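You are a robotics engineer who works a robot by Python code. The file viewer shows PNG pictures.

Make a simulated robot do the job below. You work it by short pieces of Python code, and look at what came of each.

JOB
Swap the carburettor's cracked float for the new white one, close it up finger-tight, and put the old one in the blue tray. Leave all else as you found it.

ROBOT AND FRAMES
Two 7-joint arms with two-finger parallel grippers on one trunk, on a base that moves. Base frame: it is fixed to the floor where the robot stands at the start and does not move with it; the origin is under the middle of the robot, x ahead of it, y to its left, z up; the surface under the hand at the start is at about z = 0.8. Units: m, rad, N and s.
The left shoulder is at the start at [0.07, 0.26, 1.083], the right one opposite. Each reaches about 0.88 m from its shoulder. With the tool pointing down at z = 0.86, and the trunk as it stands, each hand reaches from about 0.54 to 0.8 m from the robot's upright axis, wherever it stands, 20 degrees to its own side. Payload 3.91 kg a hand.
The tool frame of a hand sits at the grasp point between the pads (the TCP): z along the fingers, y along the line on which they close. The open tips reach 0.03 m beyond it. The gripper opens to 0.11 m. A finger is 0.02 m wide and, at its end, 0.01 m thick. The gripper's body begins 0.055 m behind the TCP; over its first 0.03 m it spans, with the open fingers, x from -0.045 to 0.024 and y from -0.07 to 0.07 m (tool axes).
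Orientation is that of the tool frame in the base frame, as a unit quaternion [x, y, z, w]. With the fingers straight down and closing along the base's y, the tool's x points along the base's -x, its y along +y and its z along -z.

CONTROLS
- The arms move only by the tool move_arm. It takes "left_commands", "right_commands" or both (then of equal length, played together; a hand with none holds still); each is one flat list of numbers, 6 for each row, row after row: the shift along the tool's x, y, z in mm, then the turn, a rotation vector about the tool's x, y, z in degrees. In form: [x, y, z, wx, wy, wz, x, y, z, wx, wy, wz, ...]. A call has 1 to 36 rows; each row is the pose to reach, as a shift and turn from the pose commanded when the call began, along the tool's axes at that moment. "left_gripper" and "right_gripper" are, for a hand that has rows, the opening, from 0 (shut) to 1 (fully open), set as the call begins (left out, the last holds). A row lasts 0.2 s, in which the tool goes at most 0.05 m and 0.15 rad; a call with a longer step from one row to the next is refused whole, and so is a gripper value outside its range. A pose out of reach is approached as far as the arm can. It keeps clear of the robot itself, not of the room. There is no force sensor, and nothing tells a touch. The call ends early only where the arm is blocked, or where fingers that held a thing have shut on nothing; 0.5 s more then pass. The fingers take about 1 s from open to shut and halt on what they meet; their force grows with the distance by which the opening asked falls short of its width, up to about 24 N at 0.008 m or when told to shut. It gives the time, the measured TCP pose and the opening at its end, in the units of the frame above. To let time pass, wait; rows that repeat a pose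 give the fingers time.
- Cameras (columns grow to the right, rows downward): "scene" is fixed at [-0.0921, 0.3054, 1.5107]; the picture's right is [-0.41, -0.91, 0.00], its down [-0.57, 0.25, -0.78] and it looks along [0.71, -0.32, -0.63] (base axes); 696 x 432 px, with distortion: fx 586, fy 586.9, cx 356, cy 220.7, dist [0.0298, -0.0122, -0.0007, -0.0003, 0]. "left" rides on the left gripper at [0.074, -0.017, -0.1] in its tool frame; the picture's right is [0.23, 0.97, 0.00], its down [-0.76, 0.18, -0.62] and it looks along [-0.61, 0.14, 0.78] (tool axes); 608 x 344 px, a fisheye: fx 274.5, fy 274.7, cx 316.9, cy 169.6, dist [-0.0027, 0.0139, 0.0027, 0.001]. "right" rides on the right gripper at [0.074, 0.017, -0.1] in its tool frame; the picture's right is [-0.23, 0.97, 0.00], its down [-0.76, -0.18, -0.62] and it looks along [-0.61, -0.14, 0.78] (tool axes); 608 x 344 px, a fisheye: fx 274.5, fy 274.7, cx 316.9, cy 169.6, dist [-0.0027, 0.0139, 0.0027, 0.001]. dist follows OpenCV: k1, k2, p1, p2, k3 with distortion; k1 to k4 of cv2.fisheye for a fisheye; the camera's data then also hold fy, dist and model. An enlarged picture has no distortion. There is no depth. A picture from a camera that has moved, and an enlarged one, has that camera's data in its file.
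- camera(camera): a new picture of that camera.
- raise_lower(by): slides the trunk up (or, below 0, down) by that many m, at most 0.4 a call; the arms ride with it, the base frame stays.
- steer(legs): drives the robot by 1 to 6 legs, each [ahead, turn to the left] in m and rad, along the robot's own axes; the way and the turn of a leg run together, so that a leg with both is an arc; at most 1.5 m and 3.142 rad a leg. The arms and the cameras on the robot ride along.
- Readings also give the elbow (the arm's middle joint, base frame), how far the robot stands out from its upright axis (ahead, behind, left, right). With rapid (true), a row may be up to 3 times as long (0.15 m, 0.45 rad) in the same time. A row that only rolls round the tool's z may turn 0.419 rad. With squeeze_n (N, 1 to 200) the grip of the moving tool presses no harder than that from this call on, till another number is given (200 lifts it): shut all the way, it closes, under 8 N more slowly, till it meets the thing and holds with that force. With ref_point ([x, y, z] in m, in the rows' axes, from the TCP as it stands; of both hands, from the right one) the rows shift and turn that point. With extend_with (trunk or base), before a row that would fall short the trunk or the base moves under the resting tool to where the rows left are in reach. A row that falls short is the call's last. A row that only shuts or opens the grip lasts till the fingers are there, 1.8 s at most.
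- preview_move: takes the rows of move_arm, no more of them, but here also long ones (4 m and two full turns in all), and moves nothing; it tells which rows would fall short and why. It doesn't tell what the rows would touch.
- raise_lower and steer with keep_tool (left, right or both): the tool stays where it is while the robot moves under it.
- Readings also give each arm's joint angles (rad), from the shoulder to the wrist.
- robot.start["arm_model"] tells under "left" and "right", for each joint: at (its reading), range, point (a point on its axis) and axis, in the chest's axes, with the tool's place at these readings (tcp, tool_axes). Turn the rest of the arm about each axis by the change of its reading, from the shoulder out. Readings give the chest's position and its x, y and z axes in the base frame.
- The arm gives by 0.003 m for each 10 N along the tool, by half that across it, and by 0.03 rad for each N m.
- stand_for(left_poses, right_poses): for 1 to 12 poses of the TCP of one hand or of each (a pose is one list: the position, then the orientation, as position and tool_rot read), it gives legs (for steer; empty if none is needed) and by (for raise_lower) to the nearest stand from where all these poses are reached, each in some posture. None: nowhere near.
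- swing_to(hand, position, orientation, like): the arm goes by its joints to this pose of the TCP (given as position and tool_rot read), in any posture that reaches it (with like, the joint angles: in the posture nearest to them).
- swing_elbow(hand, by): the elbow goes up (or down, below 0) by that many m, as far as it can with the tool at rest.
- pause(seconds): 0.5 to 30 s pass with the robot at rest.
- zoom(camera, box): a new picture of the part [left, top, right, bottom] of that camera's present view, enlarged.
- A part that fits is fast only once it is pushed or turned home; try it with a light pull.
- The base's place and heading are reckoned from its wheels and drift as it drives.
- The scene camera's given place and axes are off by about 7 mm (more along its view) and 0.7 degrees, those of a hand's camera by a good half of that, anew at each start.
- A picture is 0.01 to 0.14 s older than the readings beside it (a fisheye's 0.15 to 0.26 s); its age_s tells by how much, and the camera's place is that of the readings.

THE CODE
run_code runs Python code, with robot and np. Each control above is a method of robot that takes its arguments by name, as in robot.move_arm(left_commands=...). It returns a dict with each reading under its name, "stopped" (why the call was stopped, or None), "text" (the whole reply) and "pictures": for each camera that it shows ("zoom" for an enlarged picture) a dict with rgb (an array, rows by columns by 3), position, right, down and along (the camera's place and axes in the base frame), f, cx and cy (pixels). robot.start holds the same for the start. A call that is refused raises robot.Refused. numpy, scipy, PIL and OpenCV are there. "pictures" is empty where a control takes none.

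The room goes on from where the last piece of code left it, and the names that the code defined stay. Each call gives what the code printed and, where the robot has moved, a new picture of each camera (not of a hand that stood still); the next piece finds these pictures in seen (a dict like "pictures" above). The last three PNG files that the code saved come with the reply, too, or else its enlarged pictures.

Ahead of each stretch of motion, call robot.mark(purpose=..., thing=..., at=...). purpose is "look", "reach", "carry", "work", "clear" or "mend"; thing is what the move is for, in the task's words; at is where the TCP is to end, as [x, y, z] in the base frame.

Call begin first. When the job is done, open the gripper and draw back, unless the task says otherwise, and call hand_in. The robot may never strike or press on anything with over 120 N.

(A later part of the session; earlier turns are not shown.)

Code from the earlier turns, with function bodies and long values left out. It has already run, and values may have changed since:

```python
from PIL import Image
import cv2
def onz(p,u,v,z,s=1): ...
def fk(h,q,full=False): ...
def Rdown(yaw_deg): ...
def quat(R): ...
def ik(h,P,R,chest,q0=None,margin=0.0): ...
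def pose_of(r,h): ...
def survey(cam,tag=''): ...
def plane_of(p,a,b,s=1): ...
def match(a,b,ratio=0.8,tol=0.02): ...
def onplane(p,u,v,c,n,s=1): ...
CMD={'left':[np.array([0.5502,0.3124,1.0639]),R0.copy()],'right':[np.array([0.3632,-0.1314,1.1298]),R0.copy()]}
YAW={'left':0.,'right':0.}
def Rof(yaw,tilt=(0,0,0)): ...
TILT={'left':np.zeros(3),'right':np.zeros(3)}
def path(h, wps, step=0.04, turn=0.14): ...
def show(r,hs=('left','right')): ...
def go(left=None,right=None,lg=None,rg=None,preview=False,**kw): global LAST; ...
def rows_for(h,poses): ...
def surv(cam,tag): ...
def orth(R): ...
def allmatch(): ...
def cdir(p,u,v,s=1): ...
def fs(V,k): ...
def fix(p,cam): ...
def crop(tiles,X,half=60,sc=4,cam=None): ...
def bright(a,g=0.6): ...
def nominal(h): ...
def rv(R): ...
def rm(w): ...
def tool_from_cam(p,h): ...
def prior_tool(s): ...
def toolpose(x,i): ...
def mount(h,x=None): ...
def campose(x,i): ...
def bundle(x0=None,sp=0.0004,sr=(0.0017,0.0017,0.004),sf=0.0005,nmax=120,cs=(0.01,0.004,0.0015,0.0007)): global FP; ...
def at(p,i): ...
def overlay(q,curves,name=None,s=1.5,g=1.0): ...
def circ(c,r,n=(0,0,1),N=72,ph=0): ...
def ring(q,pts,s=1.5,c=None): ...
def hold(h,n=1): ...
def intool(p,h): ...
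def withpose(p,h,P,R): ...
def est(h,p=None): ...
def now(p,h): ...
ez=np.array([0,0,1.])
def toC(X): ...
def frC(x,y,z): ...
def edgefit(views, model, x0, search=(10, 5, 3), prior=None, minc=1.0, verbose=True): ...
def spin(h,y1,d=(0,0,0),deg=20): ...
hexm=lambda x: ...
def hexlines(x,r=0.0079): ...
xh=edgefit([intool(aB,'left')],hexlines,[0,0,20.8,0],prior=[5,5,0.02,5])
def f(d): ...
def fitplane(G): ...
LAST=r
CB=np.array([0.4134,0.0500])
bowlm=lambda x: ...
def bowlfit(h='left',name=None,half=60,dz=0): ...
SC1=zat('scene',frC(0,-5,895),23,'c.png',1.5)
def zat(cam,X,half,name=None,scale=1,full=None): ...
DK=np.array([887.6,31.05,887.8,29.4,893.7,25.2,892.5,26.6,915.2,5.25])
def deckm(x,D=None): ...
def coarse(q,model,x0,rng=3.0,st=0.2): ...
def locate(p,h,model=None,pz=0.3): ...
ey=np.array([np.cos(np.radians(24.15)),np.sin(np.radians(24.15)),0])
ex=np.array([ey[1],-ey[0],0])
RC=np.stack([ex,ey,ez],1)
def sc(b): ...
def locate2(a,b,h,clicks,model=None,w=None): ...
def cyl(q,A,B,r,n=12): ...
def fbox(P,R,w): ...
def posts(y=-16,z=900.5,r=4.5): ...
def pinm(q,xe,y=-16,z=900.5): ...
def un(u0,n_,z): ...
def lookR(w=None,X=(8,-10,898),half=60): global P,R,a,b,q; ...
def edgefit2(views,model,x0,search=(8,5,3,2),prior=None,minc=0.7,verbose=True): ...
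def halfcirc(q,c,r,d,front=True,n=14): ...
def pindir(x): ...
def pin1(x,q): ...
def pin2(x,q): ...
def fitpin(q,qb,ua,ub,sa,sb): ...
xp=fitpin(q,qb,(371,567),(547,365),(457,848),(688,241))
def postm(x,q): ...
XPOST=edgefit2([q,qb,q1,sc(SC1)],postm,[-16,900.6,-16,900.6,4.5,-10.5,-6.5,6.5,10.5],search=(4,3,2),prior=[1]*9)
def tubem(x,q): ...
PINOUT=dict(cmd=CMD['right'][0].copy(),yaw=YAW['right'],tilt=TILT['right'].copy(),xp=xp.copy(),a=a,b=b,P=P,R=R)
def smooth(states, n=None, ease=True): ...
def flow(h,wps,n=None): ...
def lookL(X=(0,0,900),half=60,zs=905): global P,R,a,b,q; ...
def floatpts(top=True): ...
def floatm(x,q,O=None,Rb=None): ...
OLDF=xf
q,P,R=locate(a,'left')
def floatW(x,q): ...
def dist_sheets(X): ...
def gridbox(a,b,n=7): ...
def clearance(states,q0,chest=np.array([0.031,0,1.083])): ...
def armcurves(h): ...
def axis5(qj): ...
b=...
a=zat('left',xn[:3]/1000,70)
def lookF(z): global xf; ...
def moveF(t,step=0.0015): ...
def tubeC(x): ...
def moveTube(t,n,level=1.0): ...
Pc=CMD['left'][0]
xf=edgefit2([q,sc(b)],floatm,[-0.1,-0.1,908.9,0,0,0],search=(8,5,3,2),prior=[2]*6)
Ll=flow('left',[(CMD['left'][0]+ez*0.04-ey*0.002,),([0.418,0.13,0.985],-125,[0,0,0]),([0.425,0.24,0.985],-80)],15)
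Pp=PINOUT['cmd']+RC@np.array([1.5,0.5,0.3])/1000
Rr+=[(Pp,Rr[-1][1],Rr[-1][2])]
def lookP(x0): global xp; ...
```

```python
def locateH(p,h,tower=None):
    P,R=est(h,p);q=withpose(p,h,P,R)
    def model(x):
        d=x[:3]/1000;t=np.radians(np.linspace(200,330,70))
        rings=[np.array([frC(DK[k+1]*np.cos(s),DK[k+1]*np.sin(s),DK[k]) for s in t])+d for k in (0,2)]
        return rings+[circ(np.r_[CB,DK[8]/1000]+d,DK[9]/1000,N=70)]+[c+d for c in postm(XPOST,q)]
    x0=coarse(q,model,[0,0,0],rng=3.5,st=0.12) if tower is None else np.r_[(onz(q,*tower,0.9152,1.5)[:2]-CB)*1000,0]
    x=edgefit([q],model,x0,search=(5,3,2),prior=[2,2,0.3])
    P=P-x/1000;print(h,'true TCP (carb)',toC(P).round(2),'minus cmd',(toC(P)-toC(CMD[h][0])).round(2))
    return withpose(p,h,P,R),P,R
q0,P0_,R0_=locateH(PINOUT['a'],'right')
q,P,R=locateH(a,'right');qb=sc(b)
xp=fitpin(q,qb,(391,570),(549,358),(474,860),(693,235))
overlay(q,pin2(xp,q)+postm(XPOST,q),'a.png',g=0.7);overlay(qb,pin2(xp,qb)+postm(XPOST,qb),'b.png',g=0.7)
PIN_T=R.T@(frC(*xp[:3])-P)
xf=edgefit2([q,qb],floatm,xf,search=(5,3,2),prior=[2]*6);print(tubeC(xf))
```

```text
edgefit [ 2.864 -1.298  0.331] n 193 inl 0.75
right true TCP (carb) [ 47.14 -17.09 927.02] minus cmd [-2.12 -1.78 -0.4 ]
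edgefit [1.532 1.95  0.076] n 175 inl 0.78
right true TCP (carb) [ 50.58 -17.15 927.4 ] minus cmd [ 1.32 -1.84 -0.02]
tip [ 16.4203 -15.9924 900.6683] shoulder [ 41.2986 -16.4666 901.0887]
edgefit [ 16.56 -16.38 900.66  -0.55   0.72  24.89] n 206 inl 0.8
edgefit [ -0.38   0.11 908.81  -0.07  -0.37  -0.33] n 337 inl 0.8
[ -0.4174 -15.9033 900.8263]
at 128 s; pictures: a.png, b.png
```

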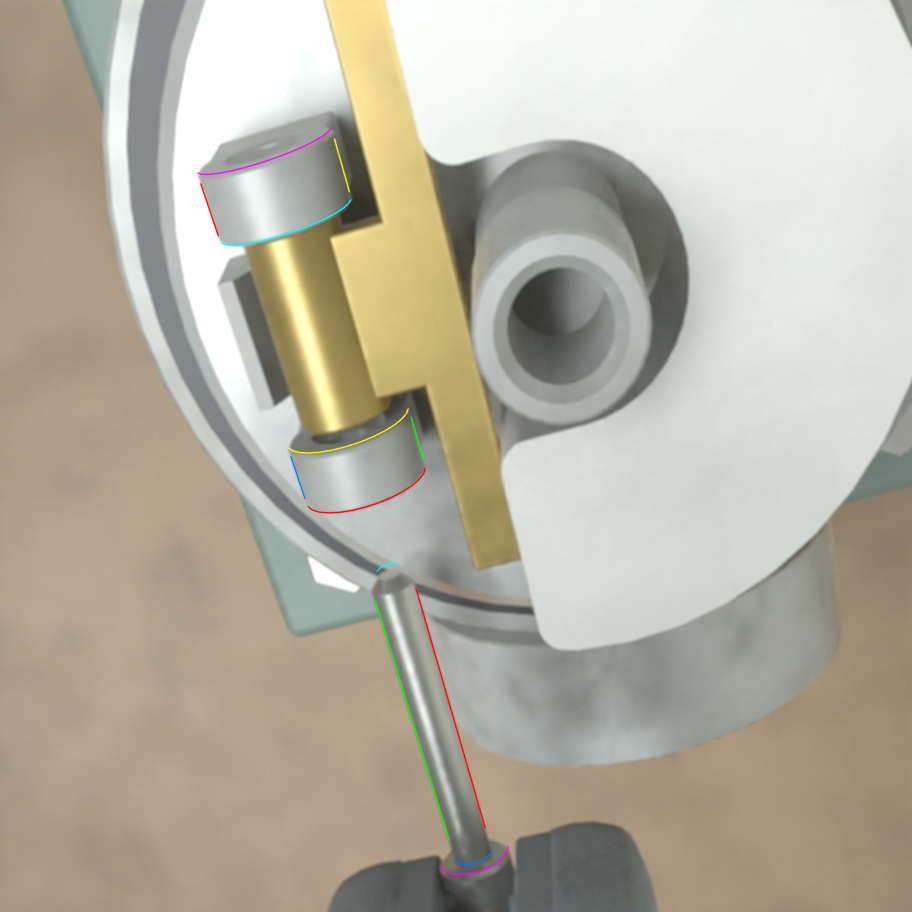

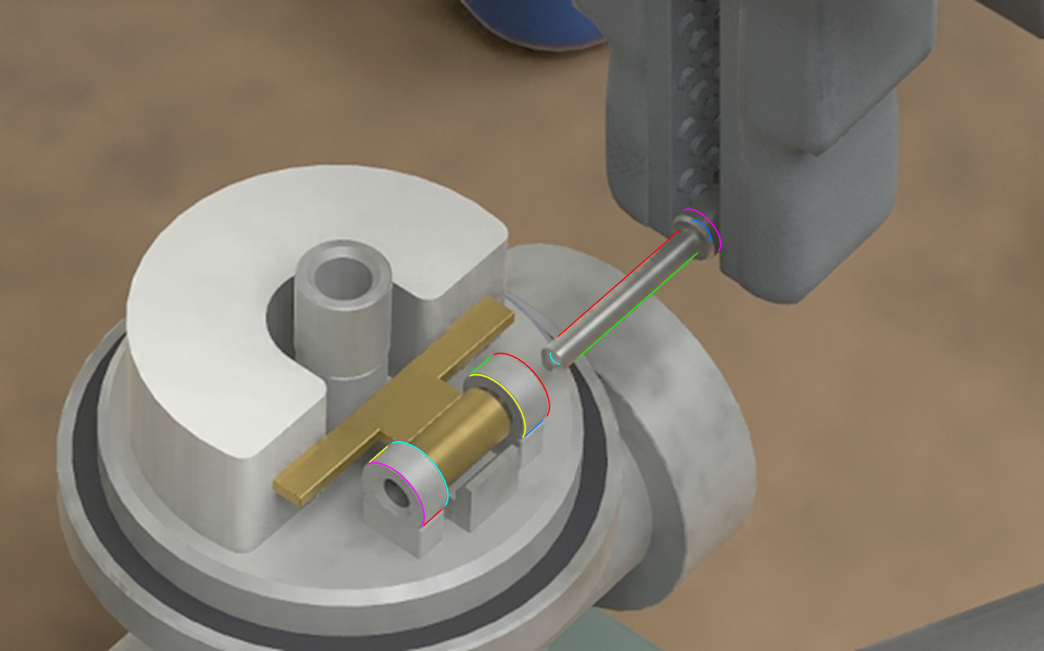

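```python
def rest(s=1.0):
    global LAST
    LAST=robot.pause(seconds=s)
def lookP():
    global xp,a,b,q,P,R
    a=zat('right',frC(14,-8,898),66);q,P,R=locateH(a,'right')
    b=zat('scene',frC(14,-12,903),23);qb=sc(b)
    x0=xp.copy();x0[:3]=toC(P+R@PIN_T);x0[5]=25.0
    xp=edgefit2([q,qb],pin2,x0,search=(6,4,3,2),prior=[.7,1,1,3,3,.02])
    overlay(q,pin2(xp,q),'a.png',g=0.7);overlay(qb,pin2(xp,qb),'b.png',g=0.7)
rest(1.0);lookP()
```

```text
edgefit [1.432 0.276 0.346] n 171 inl 0.75
right true TCP (carb) [ 49.32 -16.38 927.28] minus cmd [ 0.06 -1.07 -0.14]
edgefit [ 15.93 -15.76 899.97  -0.48   0.39  25.3 ] n 222 inl 0.74
at 129 s; pictures: scene, a.png, b.png
```

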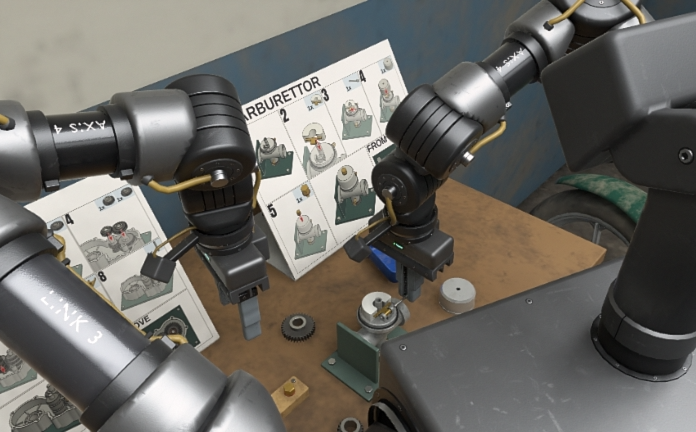

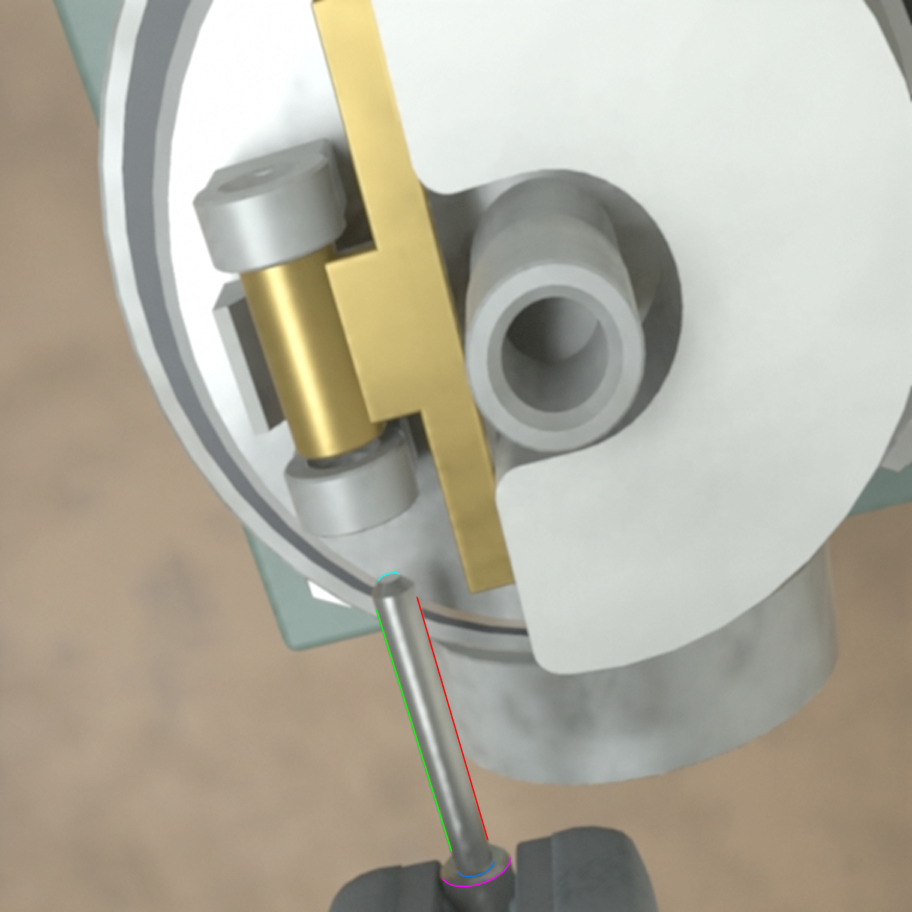

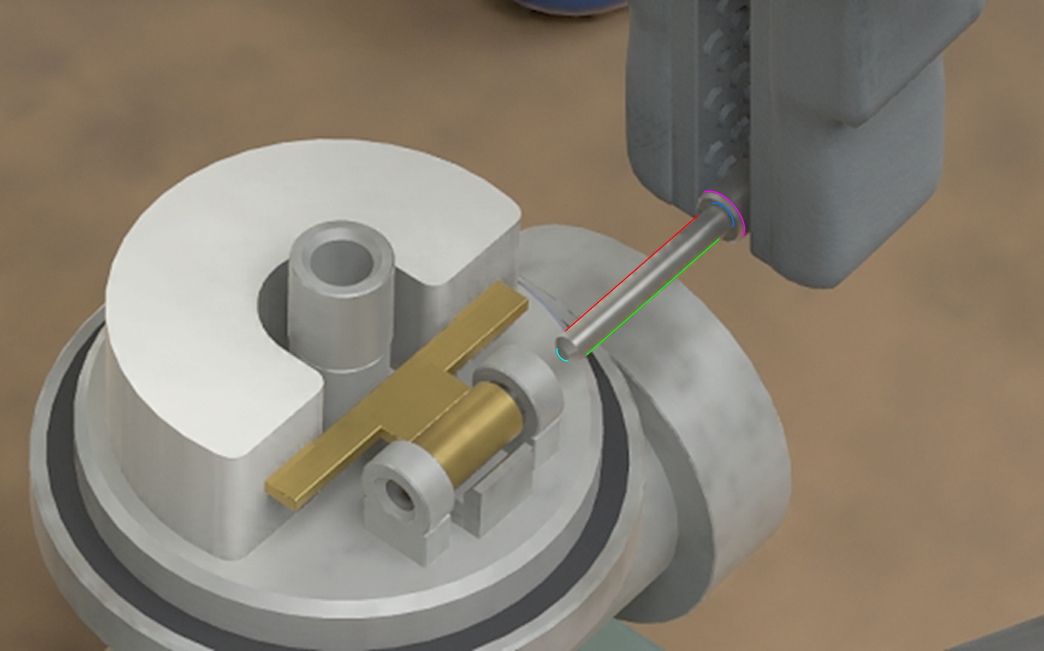

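```python
PIN_T=R.T@(frC(*xp[:3])-P)
def moveP(t,step=0.0015,dyaw=0):
    d=RC@(np.array(t)-xp[:3])/1000
    go(right=path('right',[(CMD['right'][0]+d,YAW['right']+dyaw,None,step)]));rest(0.6)
robot.mark(purpose='work',thing="float's hinge pin, into the lugs and the float's tube",at=(CMD['right'][0]-ex*0.017).tolist())
moveP([11.6,-16.05,900.75]);lookP()
```

```text
t 129.3 stopped None chest [0.0291, 0.0005, 1.0828]
right [0.4197 0.0019 0.9275] err mm [ 2.2 -0.7 -0.7] rot err deg [-0.15  0.02 -0.05] w 0.0052 q [2.129, -0.058, -1.812, 1.993, -1.164, 0.403, -1.499]
edgefit [ 1.394 -0.288 -1.022] n 168 inl 0.67
right true TCP (carb) [ 45.02 -16.54 929.36] minus cmd [ 0.08 -0.94  1.16]
edgefit [ 12.15 -16.07 901.16  -0.57   0.21  25.  ] n 206 inl 0.75
at 130 s; pictures: scene, right, a.png, b.png
```

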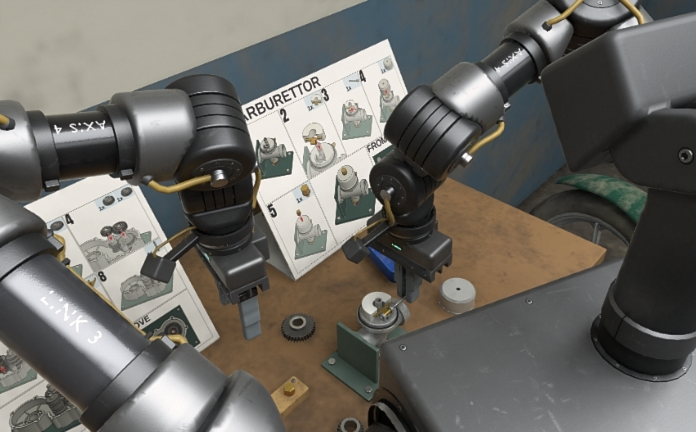

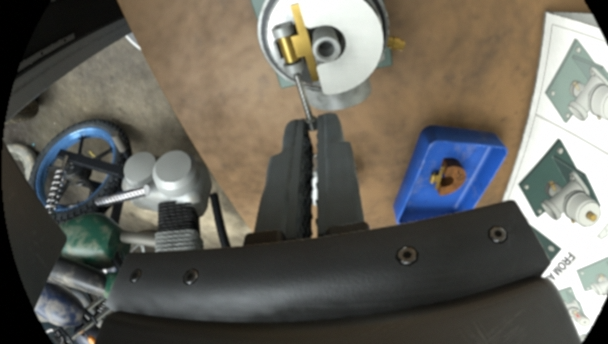

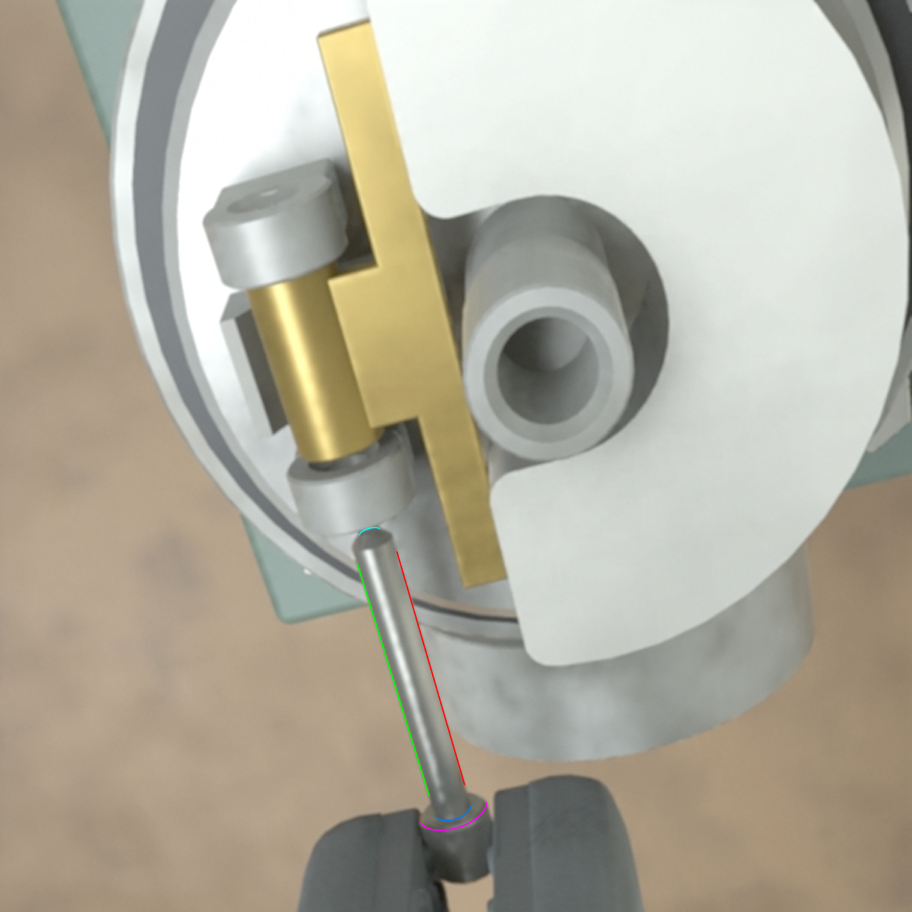

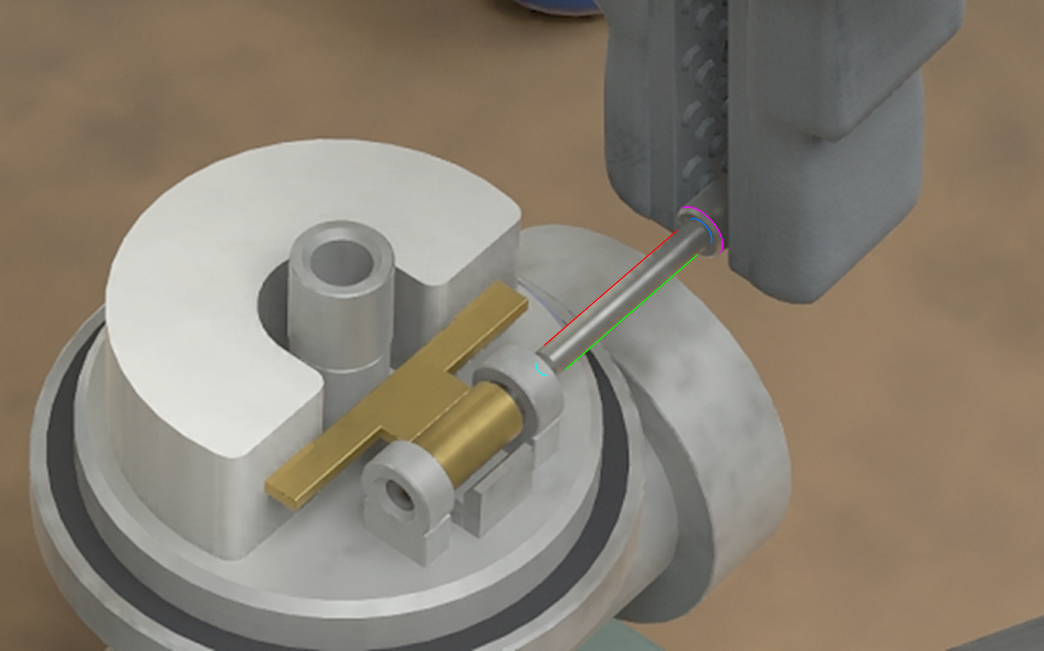

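```python
Pc=CMD['right'][0]
go(right=path('right',[(Pc+RC@np.array([-1,0,-0.35])/1000,),(Pc+RC@np.array([-7.5,0,-0.35])/1000,None,None,0.0011)]));rest(0.6);lookP()
xf=edgefit2([q,sc(b)],floatm,xf,search=(5,3,2),prior=[2]*6);print(tubeC(xf))
```

```text
t 131.6 stopped None chest [0.0291, 0.0005, 1.0828]
right [0.4153 0.0099 0.9282] err mm [0.8 0.4 0.4] rot err deg [-0.15  0.02 -0.05] w 0.0052 q [2.129, -0.077, -1.805, 1.984, -1.164, 0.407, -1.489]
edgefit [0.915 0.334 0.079] n 182 inl 0.81
right true TCP (carb) [ 37.81 -16.46 928.33] minus cmd [ 0.37 -0.85  0.48]
edgefit [  4.95 -15.81 900.96  -0.6    0.14  25.  ] n 187 inl 0.7
edgefit [ -0.43   0.08 908.84   0.04  -0.1   -0.33] n 370 inl 0.82
[ -0.5058 -15.9173 900.8258]
at 132 s; pictures: scene, right, a.png, b.png
```

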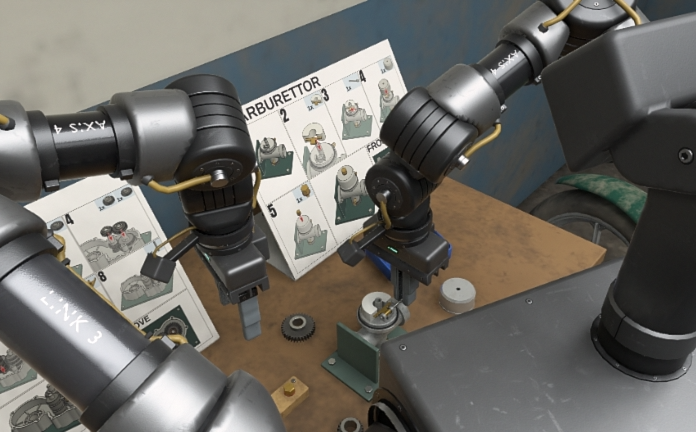

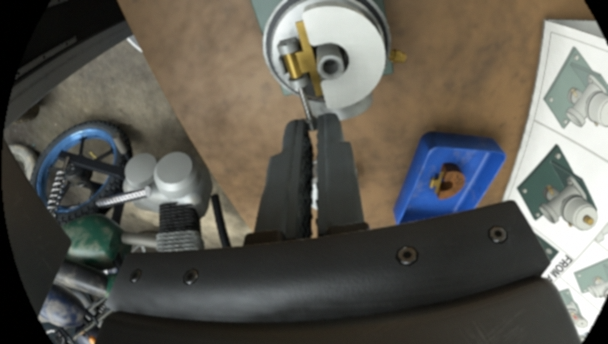

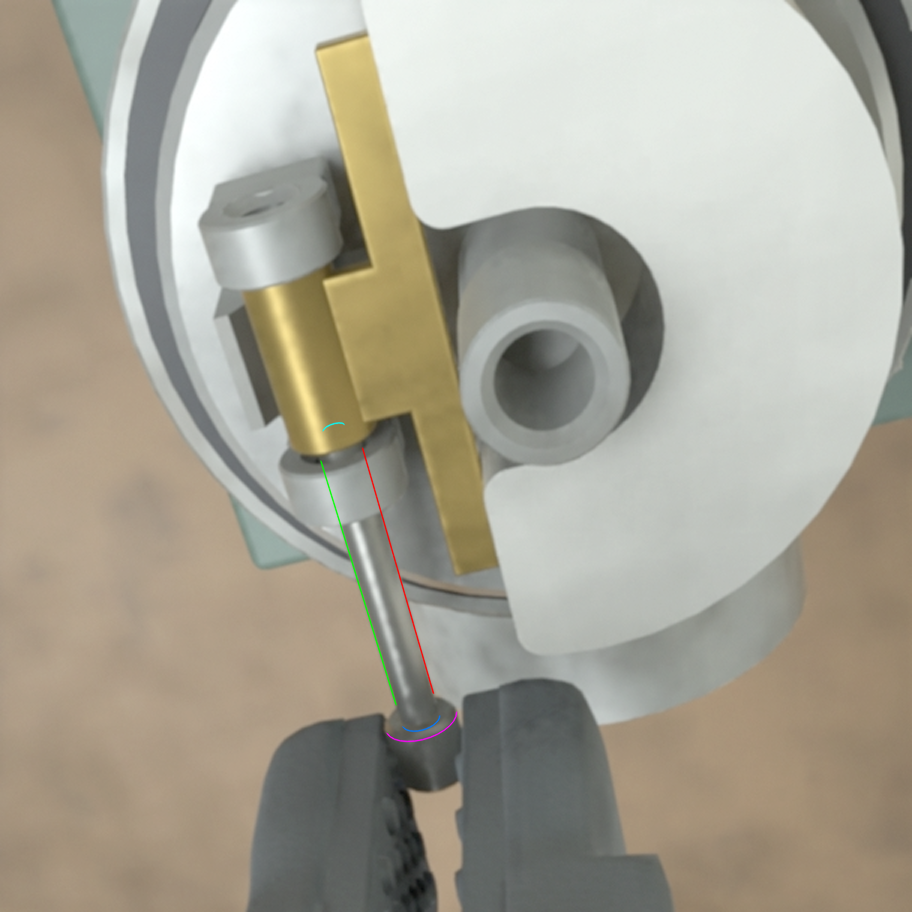

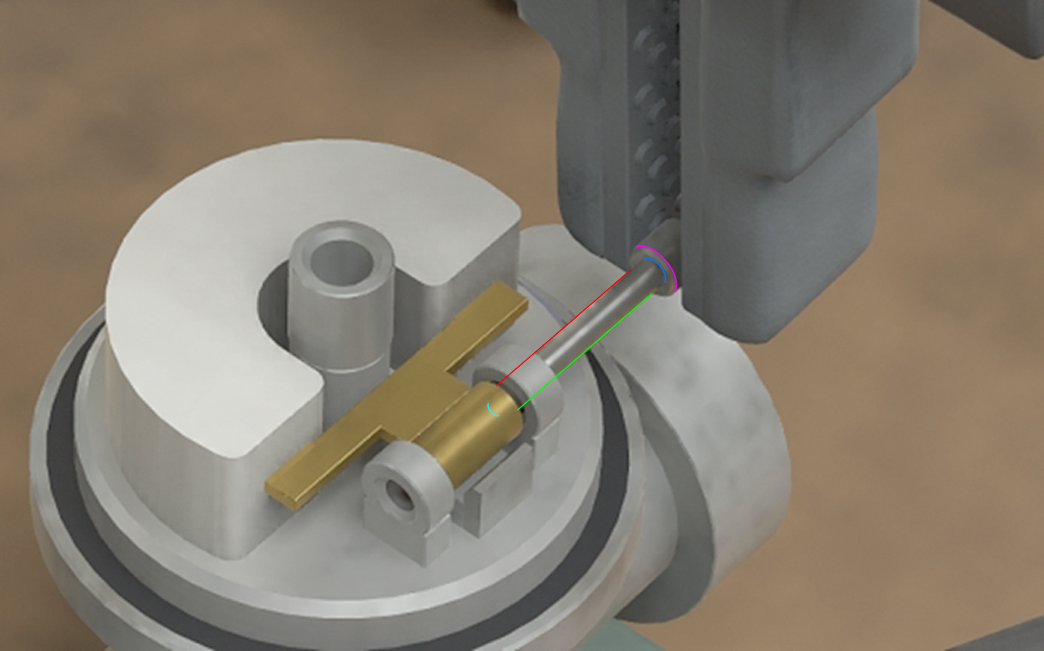

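```python
Pc=CMD['right'][0]
go(right=path('right',[(Pc+RC@np.array([-6.4,0,-0.5])/1000,None,None,0.0012)]));rest(0.5);lookP()
xf=edgefit2([q,sc(b)],floatm,xf,search=(5,3,2),prior=[2]*6);print(tubeC(xf))
```

```text
t 133.6 stopped None chest [0.029, 0.0004, 1.0828]
right [0.4137 0.0148 0.9275] err mm [ 1.8 -0.5  0.2] rot err deg [-0.15  0.02 -0.05] w 0.0052 q [2.129, -0.091, -1.801, 1.974, -1.166, 0.41, -1.482]
edgefit [ 1.015  0.049 -0.344] n 184 inl 0.8
right true TCP (carb) [ 31.81 -16.21 927.94] minus cmd [ 0.78 -0.61  0.59]
edgefit [ -1.23 -15.68 900.88  -0.39  -0.1   25.  ] n 160 inl 0.67
edgefit [ -0.44   0.07 908.85   0.01  -0.08  -0.35] n 372 inl 0.85
[ -0.5256 -15.9332 900.8467]
at 134 s; pictures: scene, right, a.png, b.png
```

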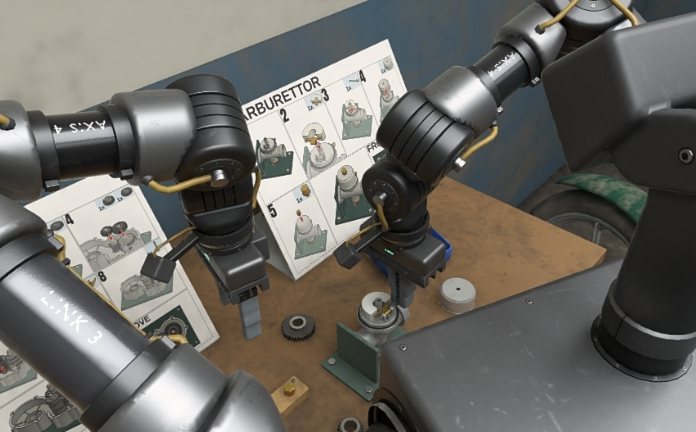

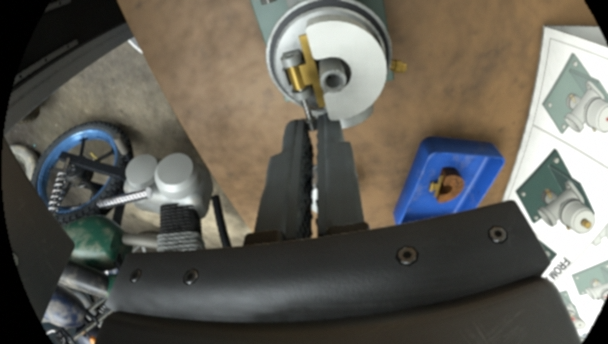

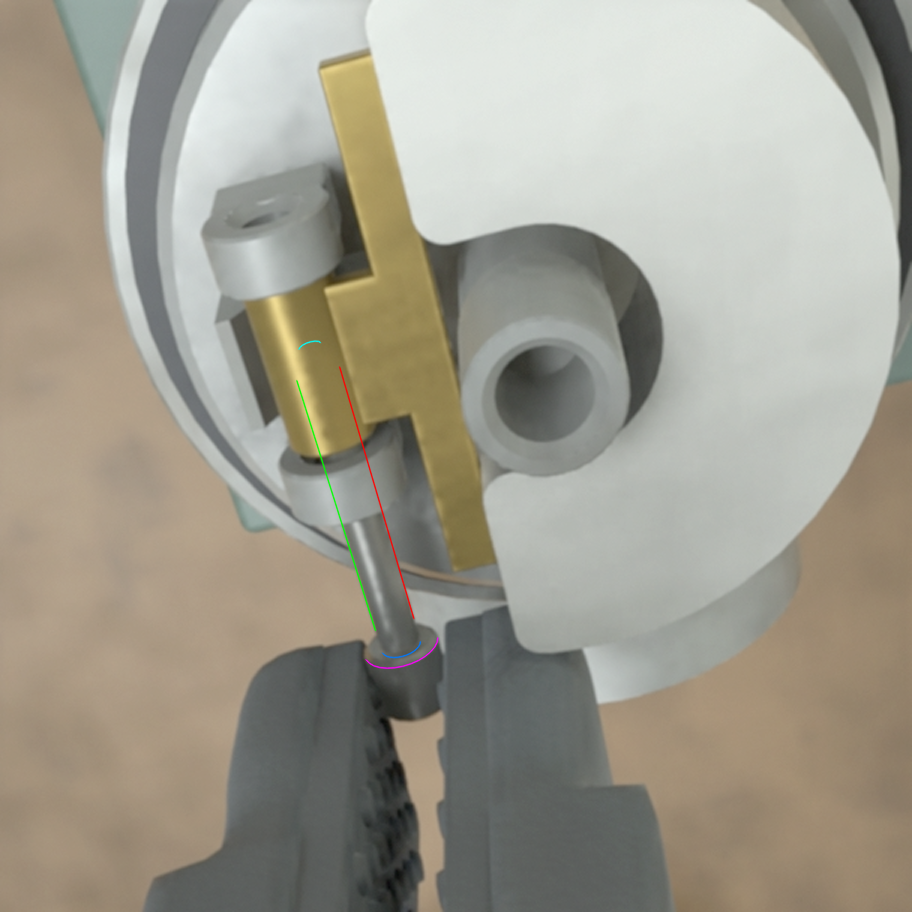

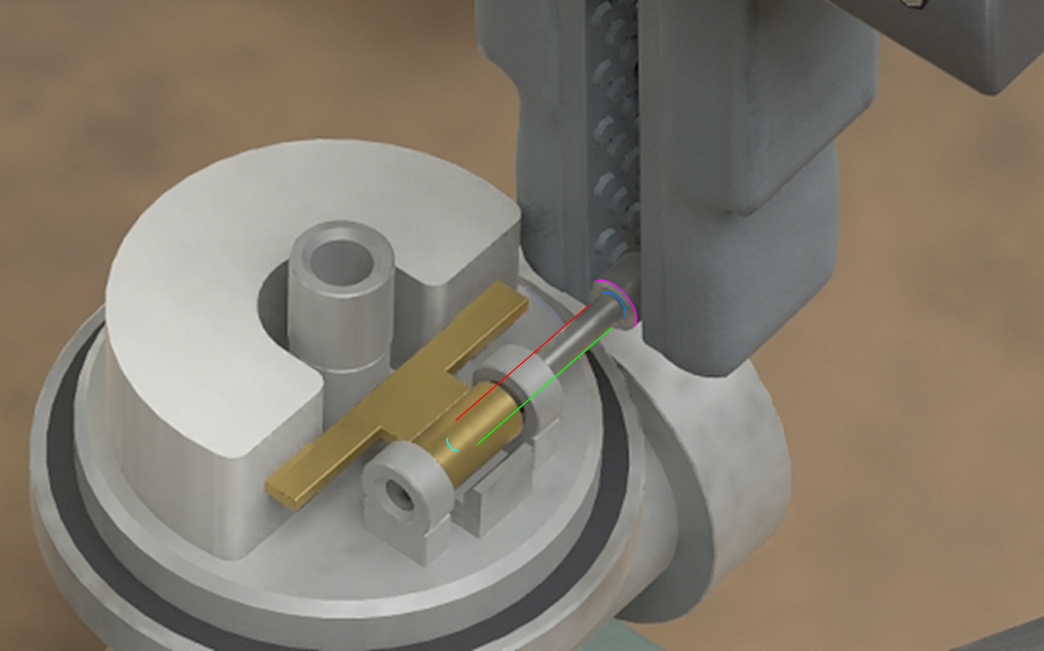

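```python
Pc=CMD['right'][0];off=P-Pc
go(right=path('right',[(Pc+RC@np.array([-0.9,-0.1,-0.6])/1000,)]))
robot.mark(purpose='reach',thing="head of the float's hinge pin, to push it home",at=frC(42,-27.5,925.5).tolist())
go(right=hold('right'),rg=0.012)
def lookH(x0=None):
    global xh,a,b,q,P,R,xf
    a=zat('right',frC(10,-10,898),62);q,P,R=locateH(a,'right')
    b=zat('scene',frC(10,-12,903),21);qb=sc(b)
    xf=edgefit2([q,qb],floatm,xf,search=(5,3,2),prior=[2]*6);print('tube',tubeC(xf))
    cs=[[],[]]
    if x0 is not None:
        xh=edgefit2([q,qb],pin1,[*x0,3.0,1.59,5.75],search=(8,5,3,2),prior=[1,1,1,3,3,.01,.01,.01]);cs=[pin1(xh,q),pin1(xh,qb)]
    overlay(q,cs[0],'a.png',g=0.7);overlay(qb,cs[1],'b.png',g=0.7)
lookH([23,-15.9,899.4,0,-4])
```

```text
t 134.6 stopped None chest [0.0289, 0.0003, 1.0829]
right [0.4146 0.0156 0.9264] err mm [ 3.2 -0.5 -0.3] rot err deg [-0.15  0.02 -0.05] w 0.0051 q [2.128, -0.094, -1.801, 1.972, -1.166, 0.408, -1.48]
t 135.4 stopped None chest [0.029, 0.0004, 1.0828]
right [0.4147 0.016  0.9263] err mm [ 3.3 -0.1 -0.4] rot err deg [-0.15  0.02 -0.05] w 0.0124 q [2.128, -0.094, -1.801, 1.972, -1.164, 0.408, -1.48]
edgefit [ 1.561  0.16  -0.114] n 199 inl 0.74
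right true TCP (carb) [ 30.27 -15.91 926.92] minus cmd [ 0.14 -0.21  0.18]
edgefit [ -0.81   0.44 908.78  -0.01  -0.23   0.59] n 336 inl 0.82
tube [ -0.6163 -15.5572 900.7826]
edgefit [ 21.89 -16.5  899.95  -2.3   -2.42   2.98   1.59   5.75] n 165 inl 0.85
at 135 s; pictures: scene, right, a.png, b.png
```

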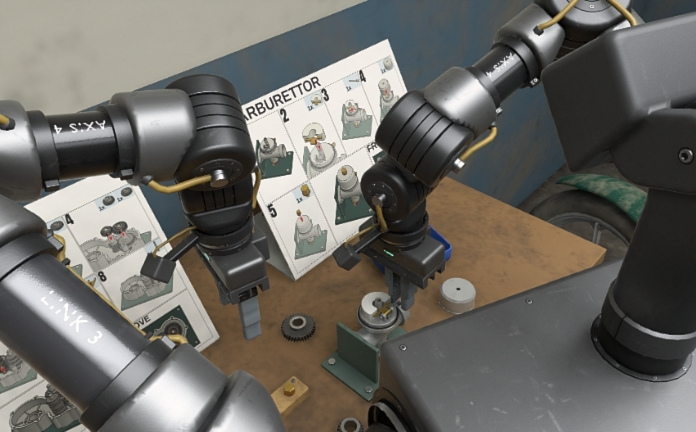

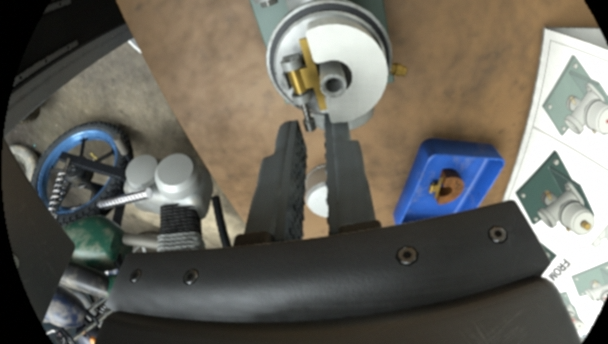

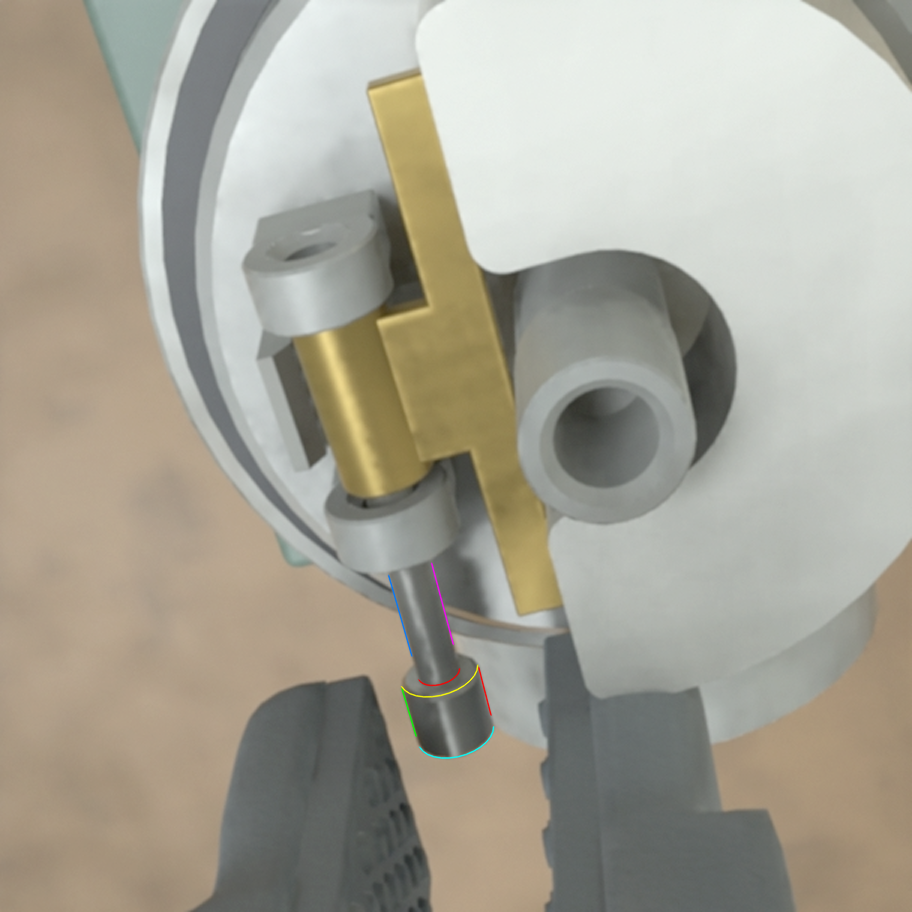

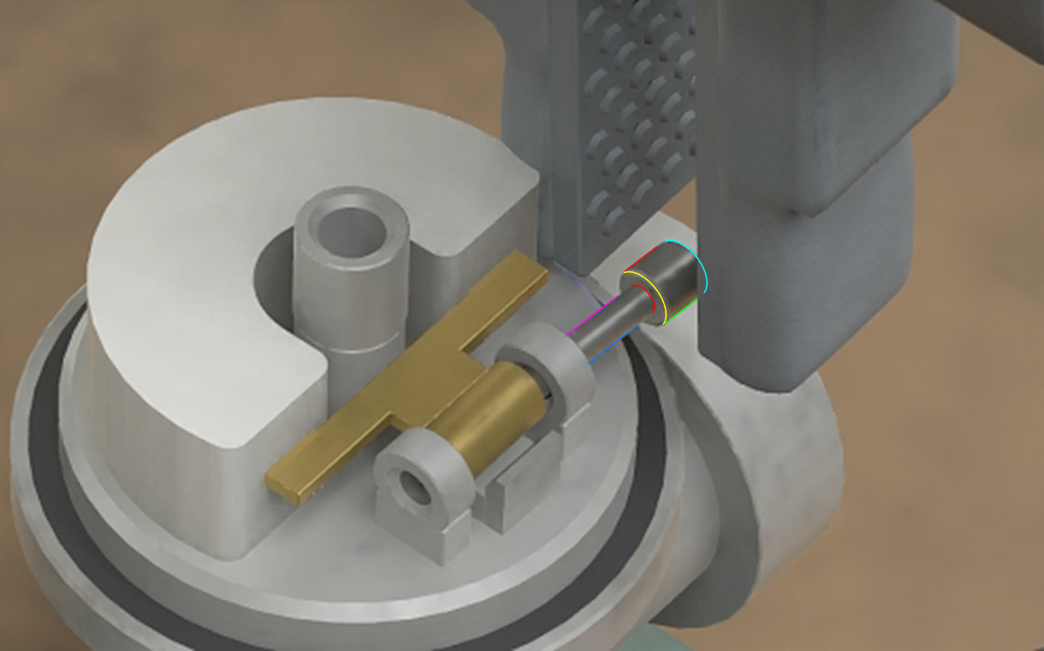

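```python
off=P-CMD['right'][0];z3=np.zeros(3)
robot.mark(purpose='reach',thing="head of the float's hinge pin, to push it home",at=frC(39,-28,926).tolist())
go(right=path('right',[(frC(41,-16.3,926.3)-off,None,TILT['right']*0.3,0.004),(frC(42,-22,926)-off,-66.1,z3),(frC(41,-28,926)-off,),(frC(39,-28.3,926)-off,)]));rest(0.5)
lookH(xh[:5])
```

```text
t 136.9 stopped None chest [0.029, 0.0005, 1.0828]
right [0.4035 0.0028 0.9264] err mm [-0.2 -0.2  0.6] rot err deg [-0.1   0.06  0.02] w 0.0124 q [2.101, -0.01, -1.778, 2.054, -1.129, 0.374, -1.466]
edgefit [ 0.442  0.796 -0.129] n 203 inl 0.86
right true TCP (carb) [ 39.45 -28.73 926.  ] minus cmd [ 0.59 -0.64  0.18]
edgefit [ -0.8    0.44 908.76   0.11  -0.25   0.63] n 338 inl 0.78
tube [ -0.586  -15.5482 900.7299]
edgefit [ 21.98 -16.47 899.89  -2.26  -2.96   2.99   1.59   5.75] n 169 inl 0.82
at 137 s; pictures: scene, right, a.png, b.png
```

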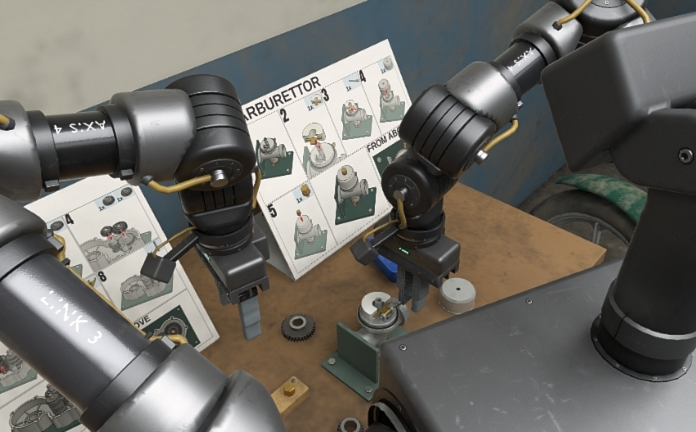

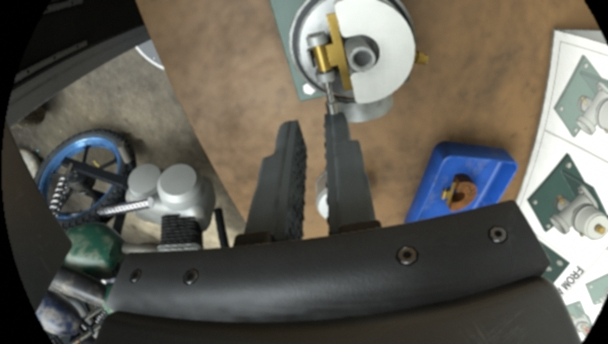

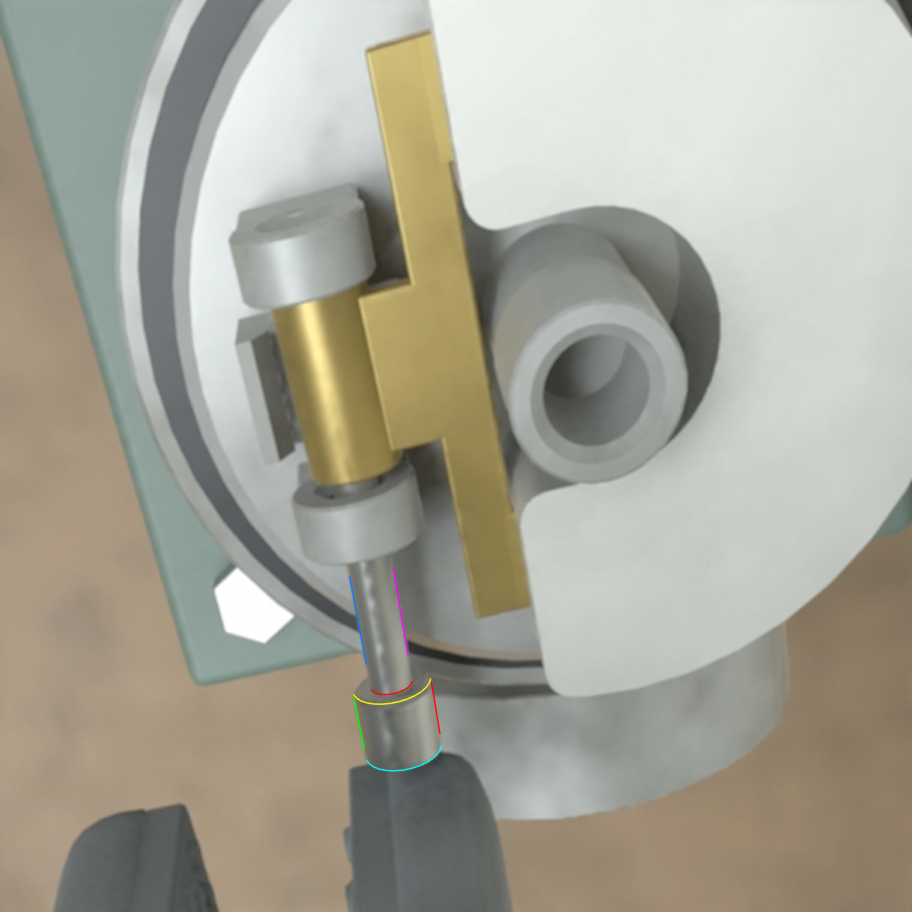

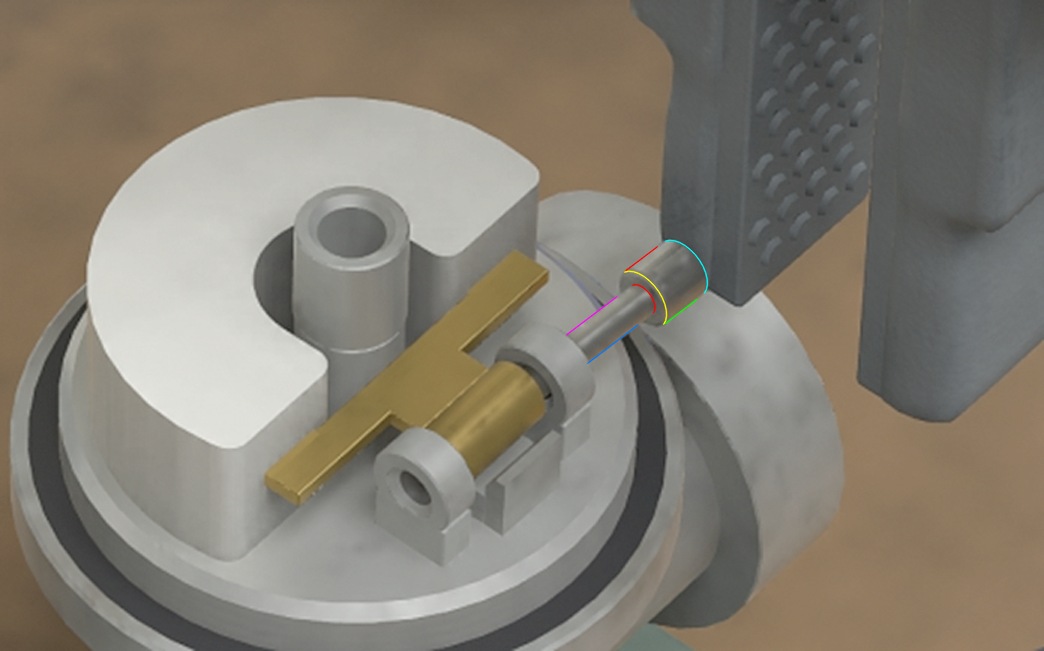

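```python
Pc=CMD['right'][0];rel=lambda x,y,z:Pc+RC@np.array([x,y,z])/1000
robot.mark(purpose='work',thing="float's hinge pin, pushed home",at=rel(-13.5,0.7,0.9).tolist())
go(right=path('right',[(rel(-1.8,0,0),None,None,0.001),(rel(-5,0.6,0.7),None,None,0.0009),(rel(-8.3,0.7,0.9),None,None,0.0009)]));rest(0.5)
lookH([15.6,-16.05,900.5,0,-1])
```

```text
t 139.6 stopped None chest [0.0291, 0.0004, 1.0828]
right [0.4021 0.0106 0.9281] err mm [ 1.2 -0.3  1.4] rot err deg [-0.1   0.06  0.02] w 0.0124 q [2.103, -0.031, -1.77, 2.042, -1.131, 0.379, -1.457]
edgefit [1.208 0.197 0.232] n 213 inl 0.8
right true TCP (carb) [ 31.46 -27.98 927.22] minus cmd [ 0.9  -0.59  0.5 ]
edgefit [ -0.69   0.16 908.79   0.11  -0.23   0.06] n 344 inl 0.79
tube [ -0.6416 -15.8209 900.756 ]
edgefit [ 15.72 -16.41 900.34  -1.43  -4.82   3.     1.59   5.75] n 144 inl 0.76
at 140 s; pictures: scene, right, a.png, b.png
```

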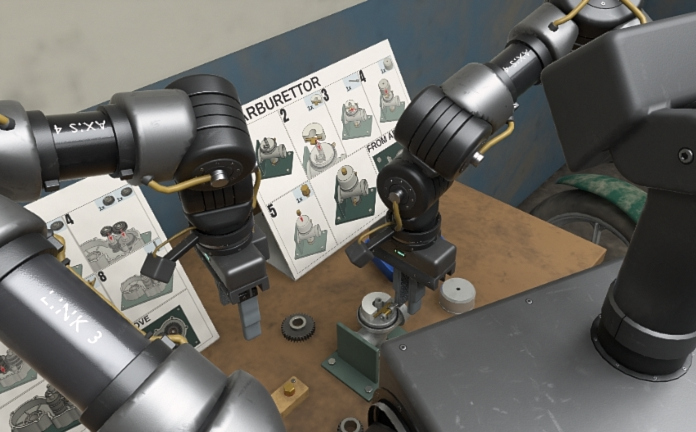

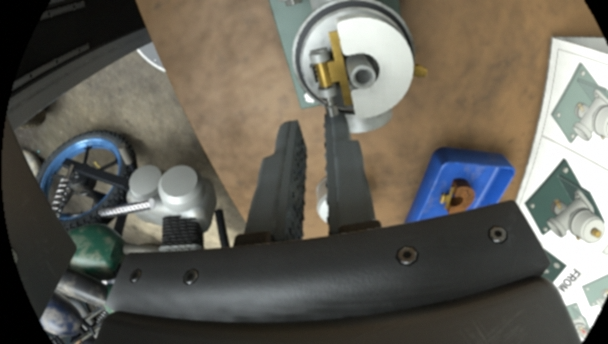

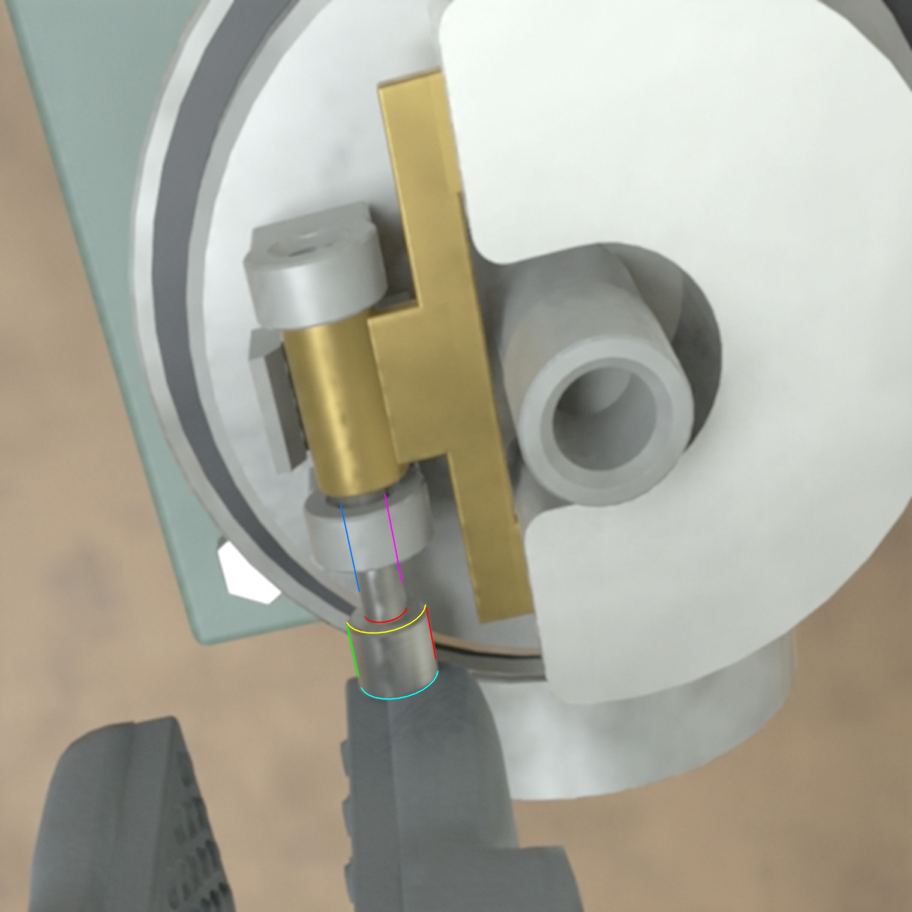

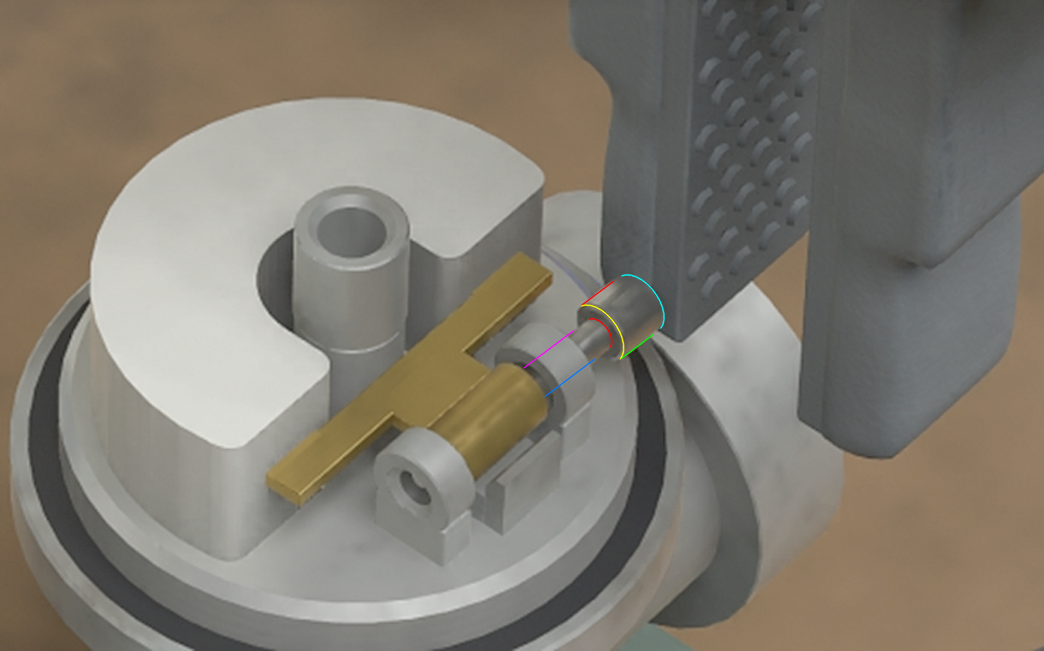

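```python
Pc=CMD['right'][0]
go(right=path('right',[(rel(-6.4,0.1,0),None,None,0.0011)]));rest(0.5)
lookH()
overlay(q,pin1(np.array([10.5,-16.1,900.6,0,0,3,1.59,5.75]),q)[4:6],'a.png',g=0.8)
print(toC(onplane(sc(SC1),547,412,frC(0,0,900.75),ez,1.5)))
im0=crop([sc(SC1)],frC(0,-16,900.7),110,3);im1=crop([sc(b)],frC(0,-16,900.7),int(110*b['f']/SC1['f']),3)
Image.fromarray(np.hstack([im0['rgb'],cv2.resize(im1['rgb'],im0['rgb'].shape[:2])])).save('c.png')
```

```text
t 141.6 stopped None chest [0.0291, 0.0004, 1.0825]
right [0.401  0.0156 0.9269] err mm [ 2.6 -1.2  0.2] rot err deg [-0.1   0.06  0.02] w 0.0124 q [2.114, -0.047, -1.778, 2.033, -1.114, 0.384, -1.447]
edgefit [1.084 0.519 0.403] n 221 inl 0.76
right true TCP (carb) [ 25.87 -27.46 926.72] minus cmd [ 1.71 -0.17 -0.01]
edgefit [ -0.69   0.13 908.71   0.14  -0.19   0.12] n 338 inl 0.78
tube [ -0.6281 -15.8488 900.6715]
[-14.0756 -16.2238 900.75  ]
at 142 s; pictures: scene, right, b.png, a.png, c.png
```

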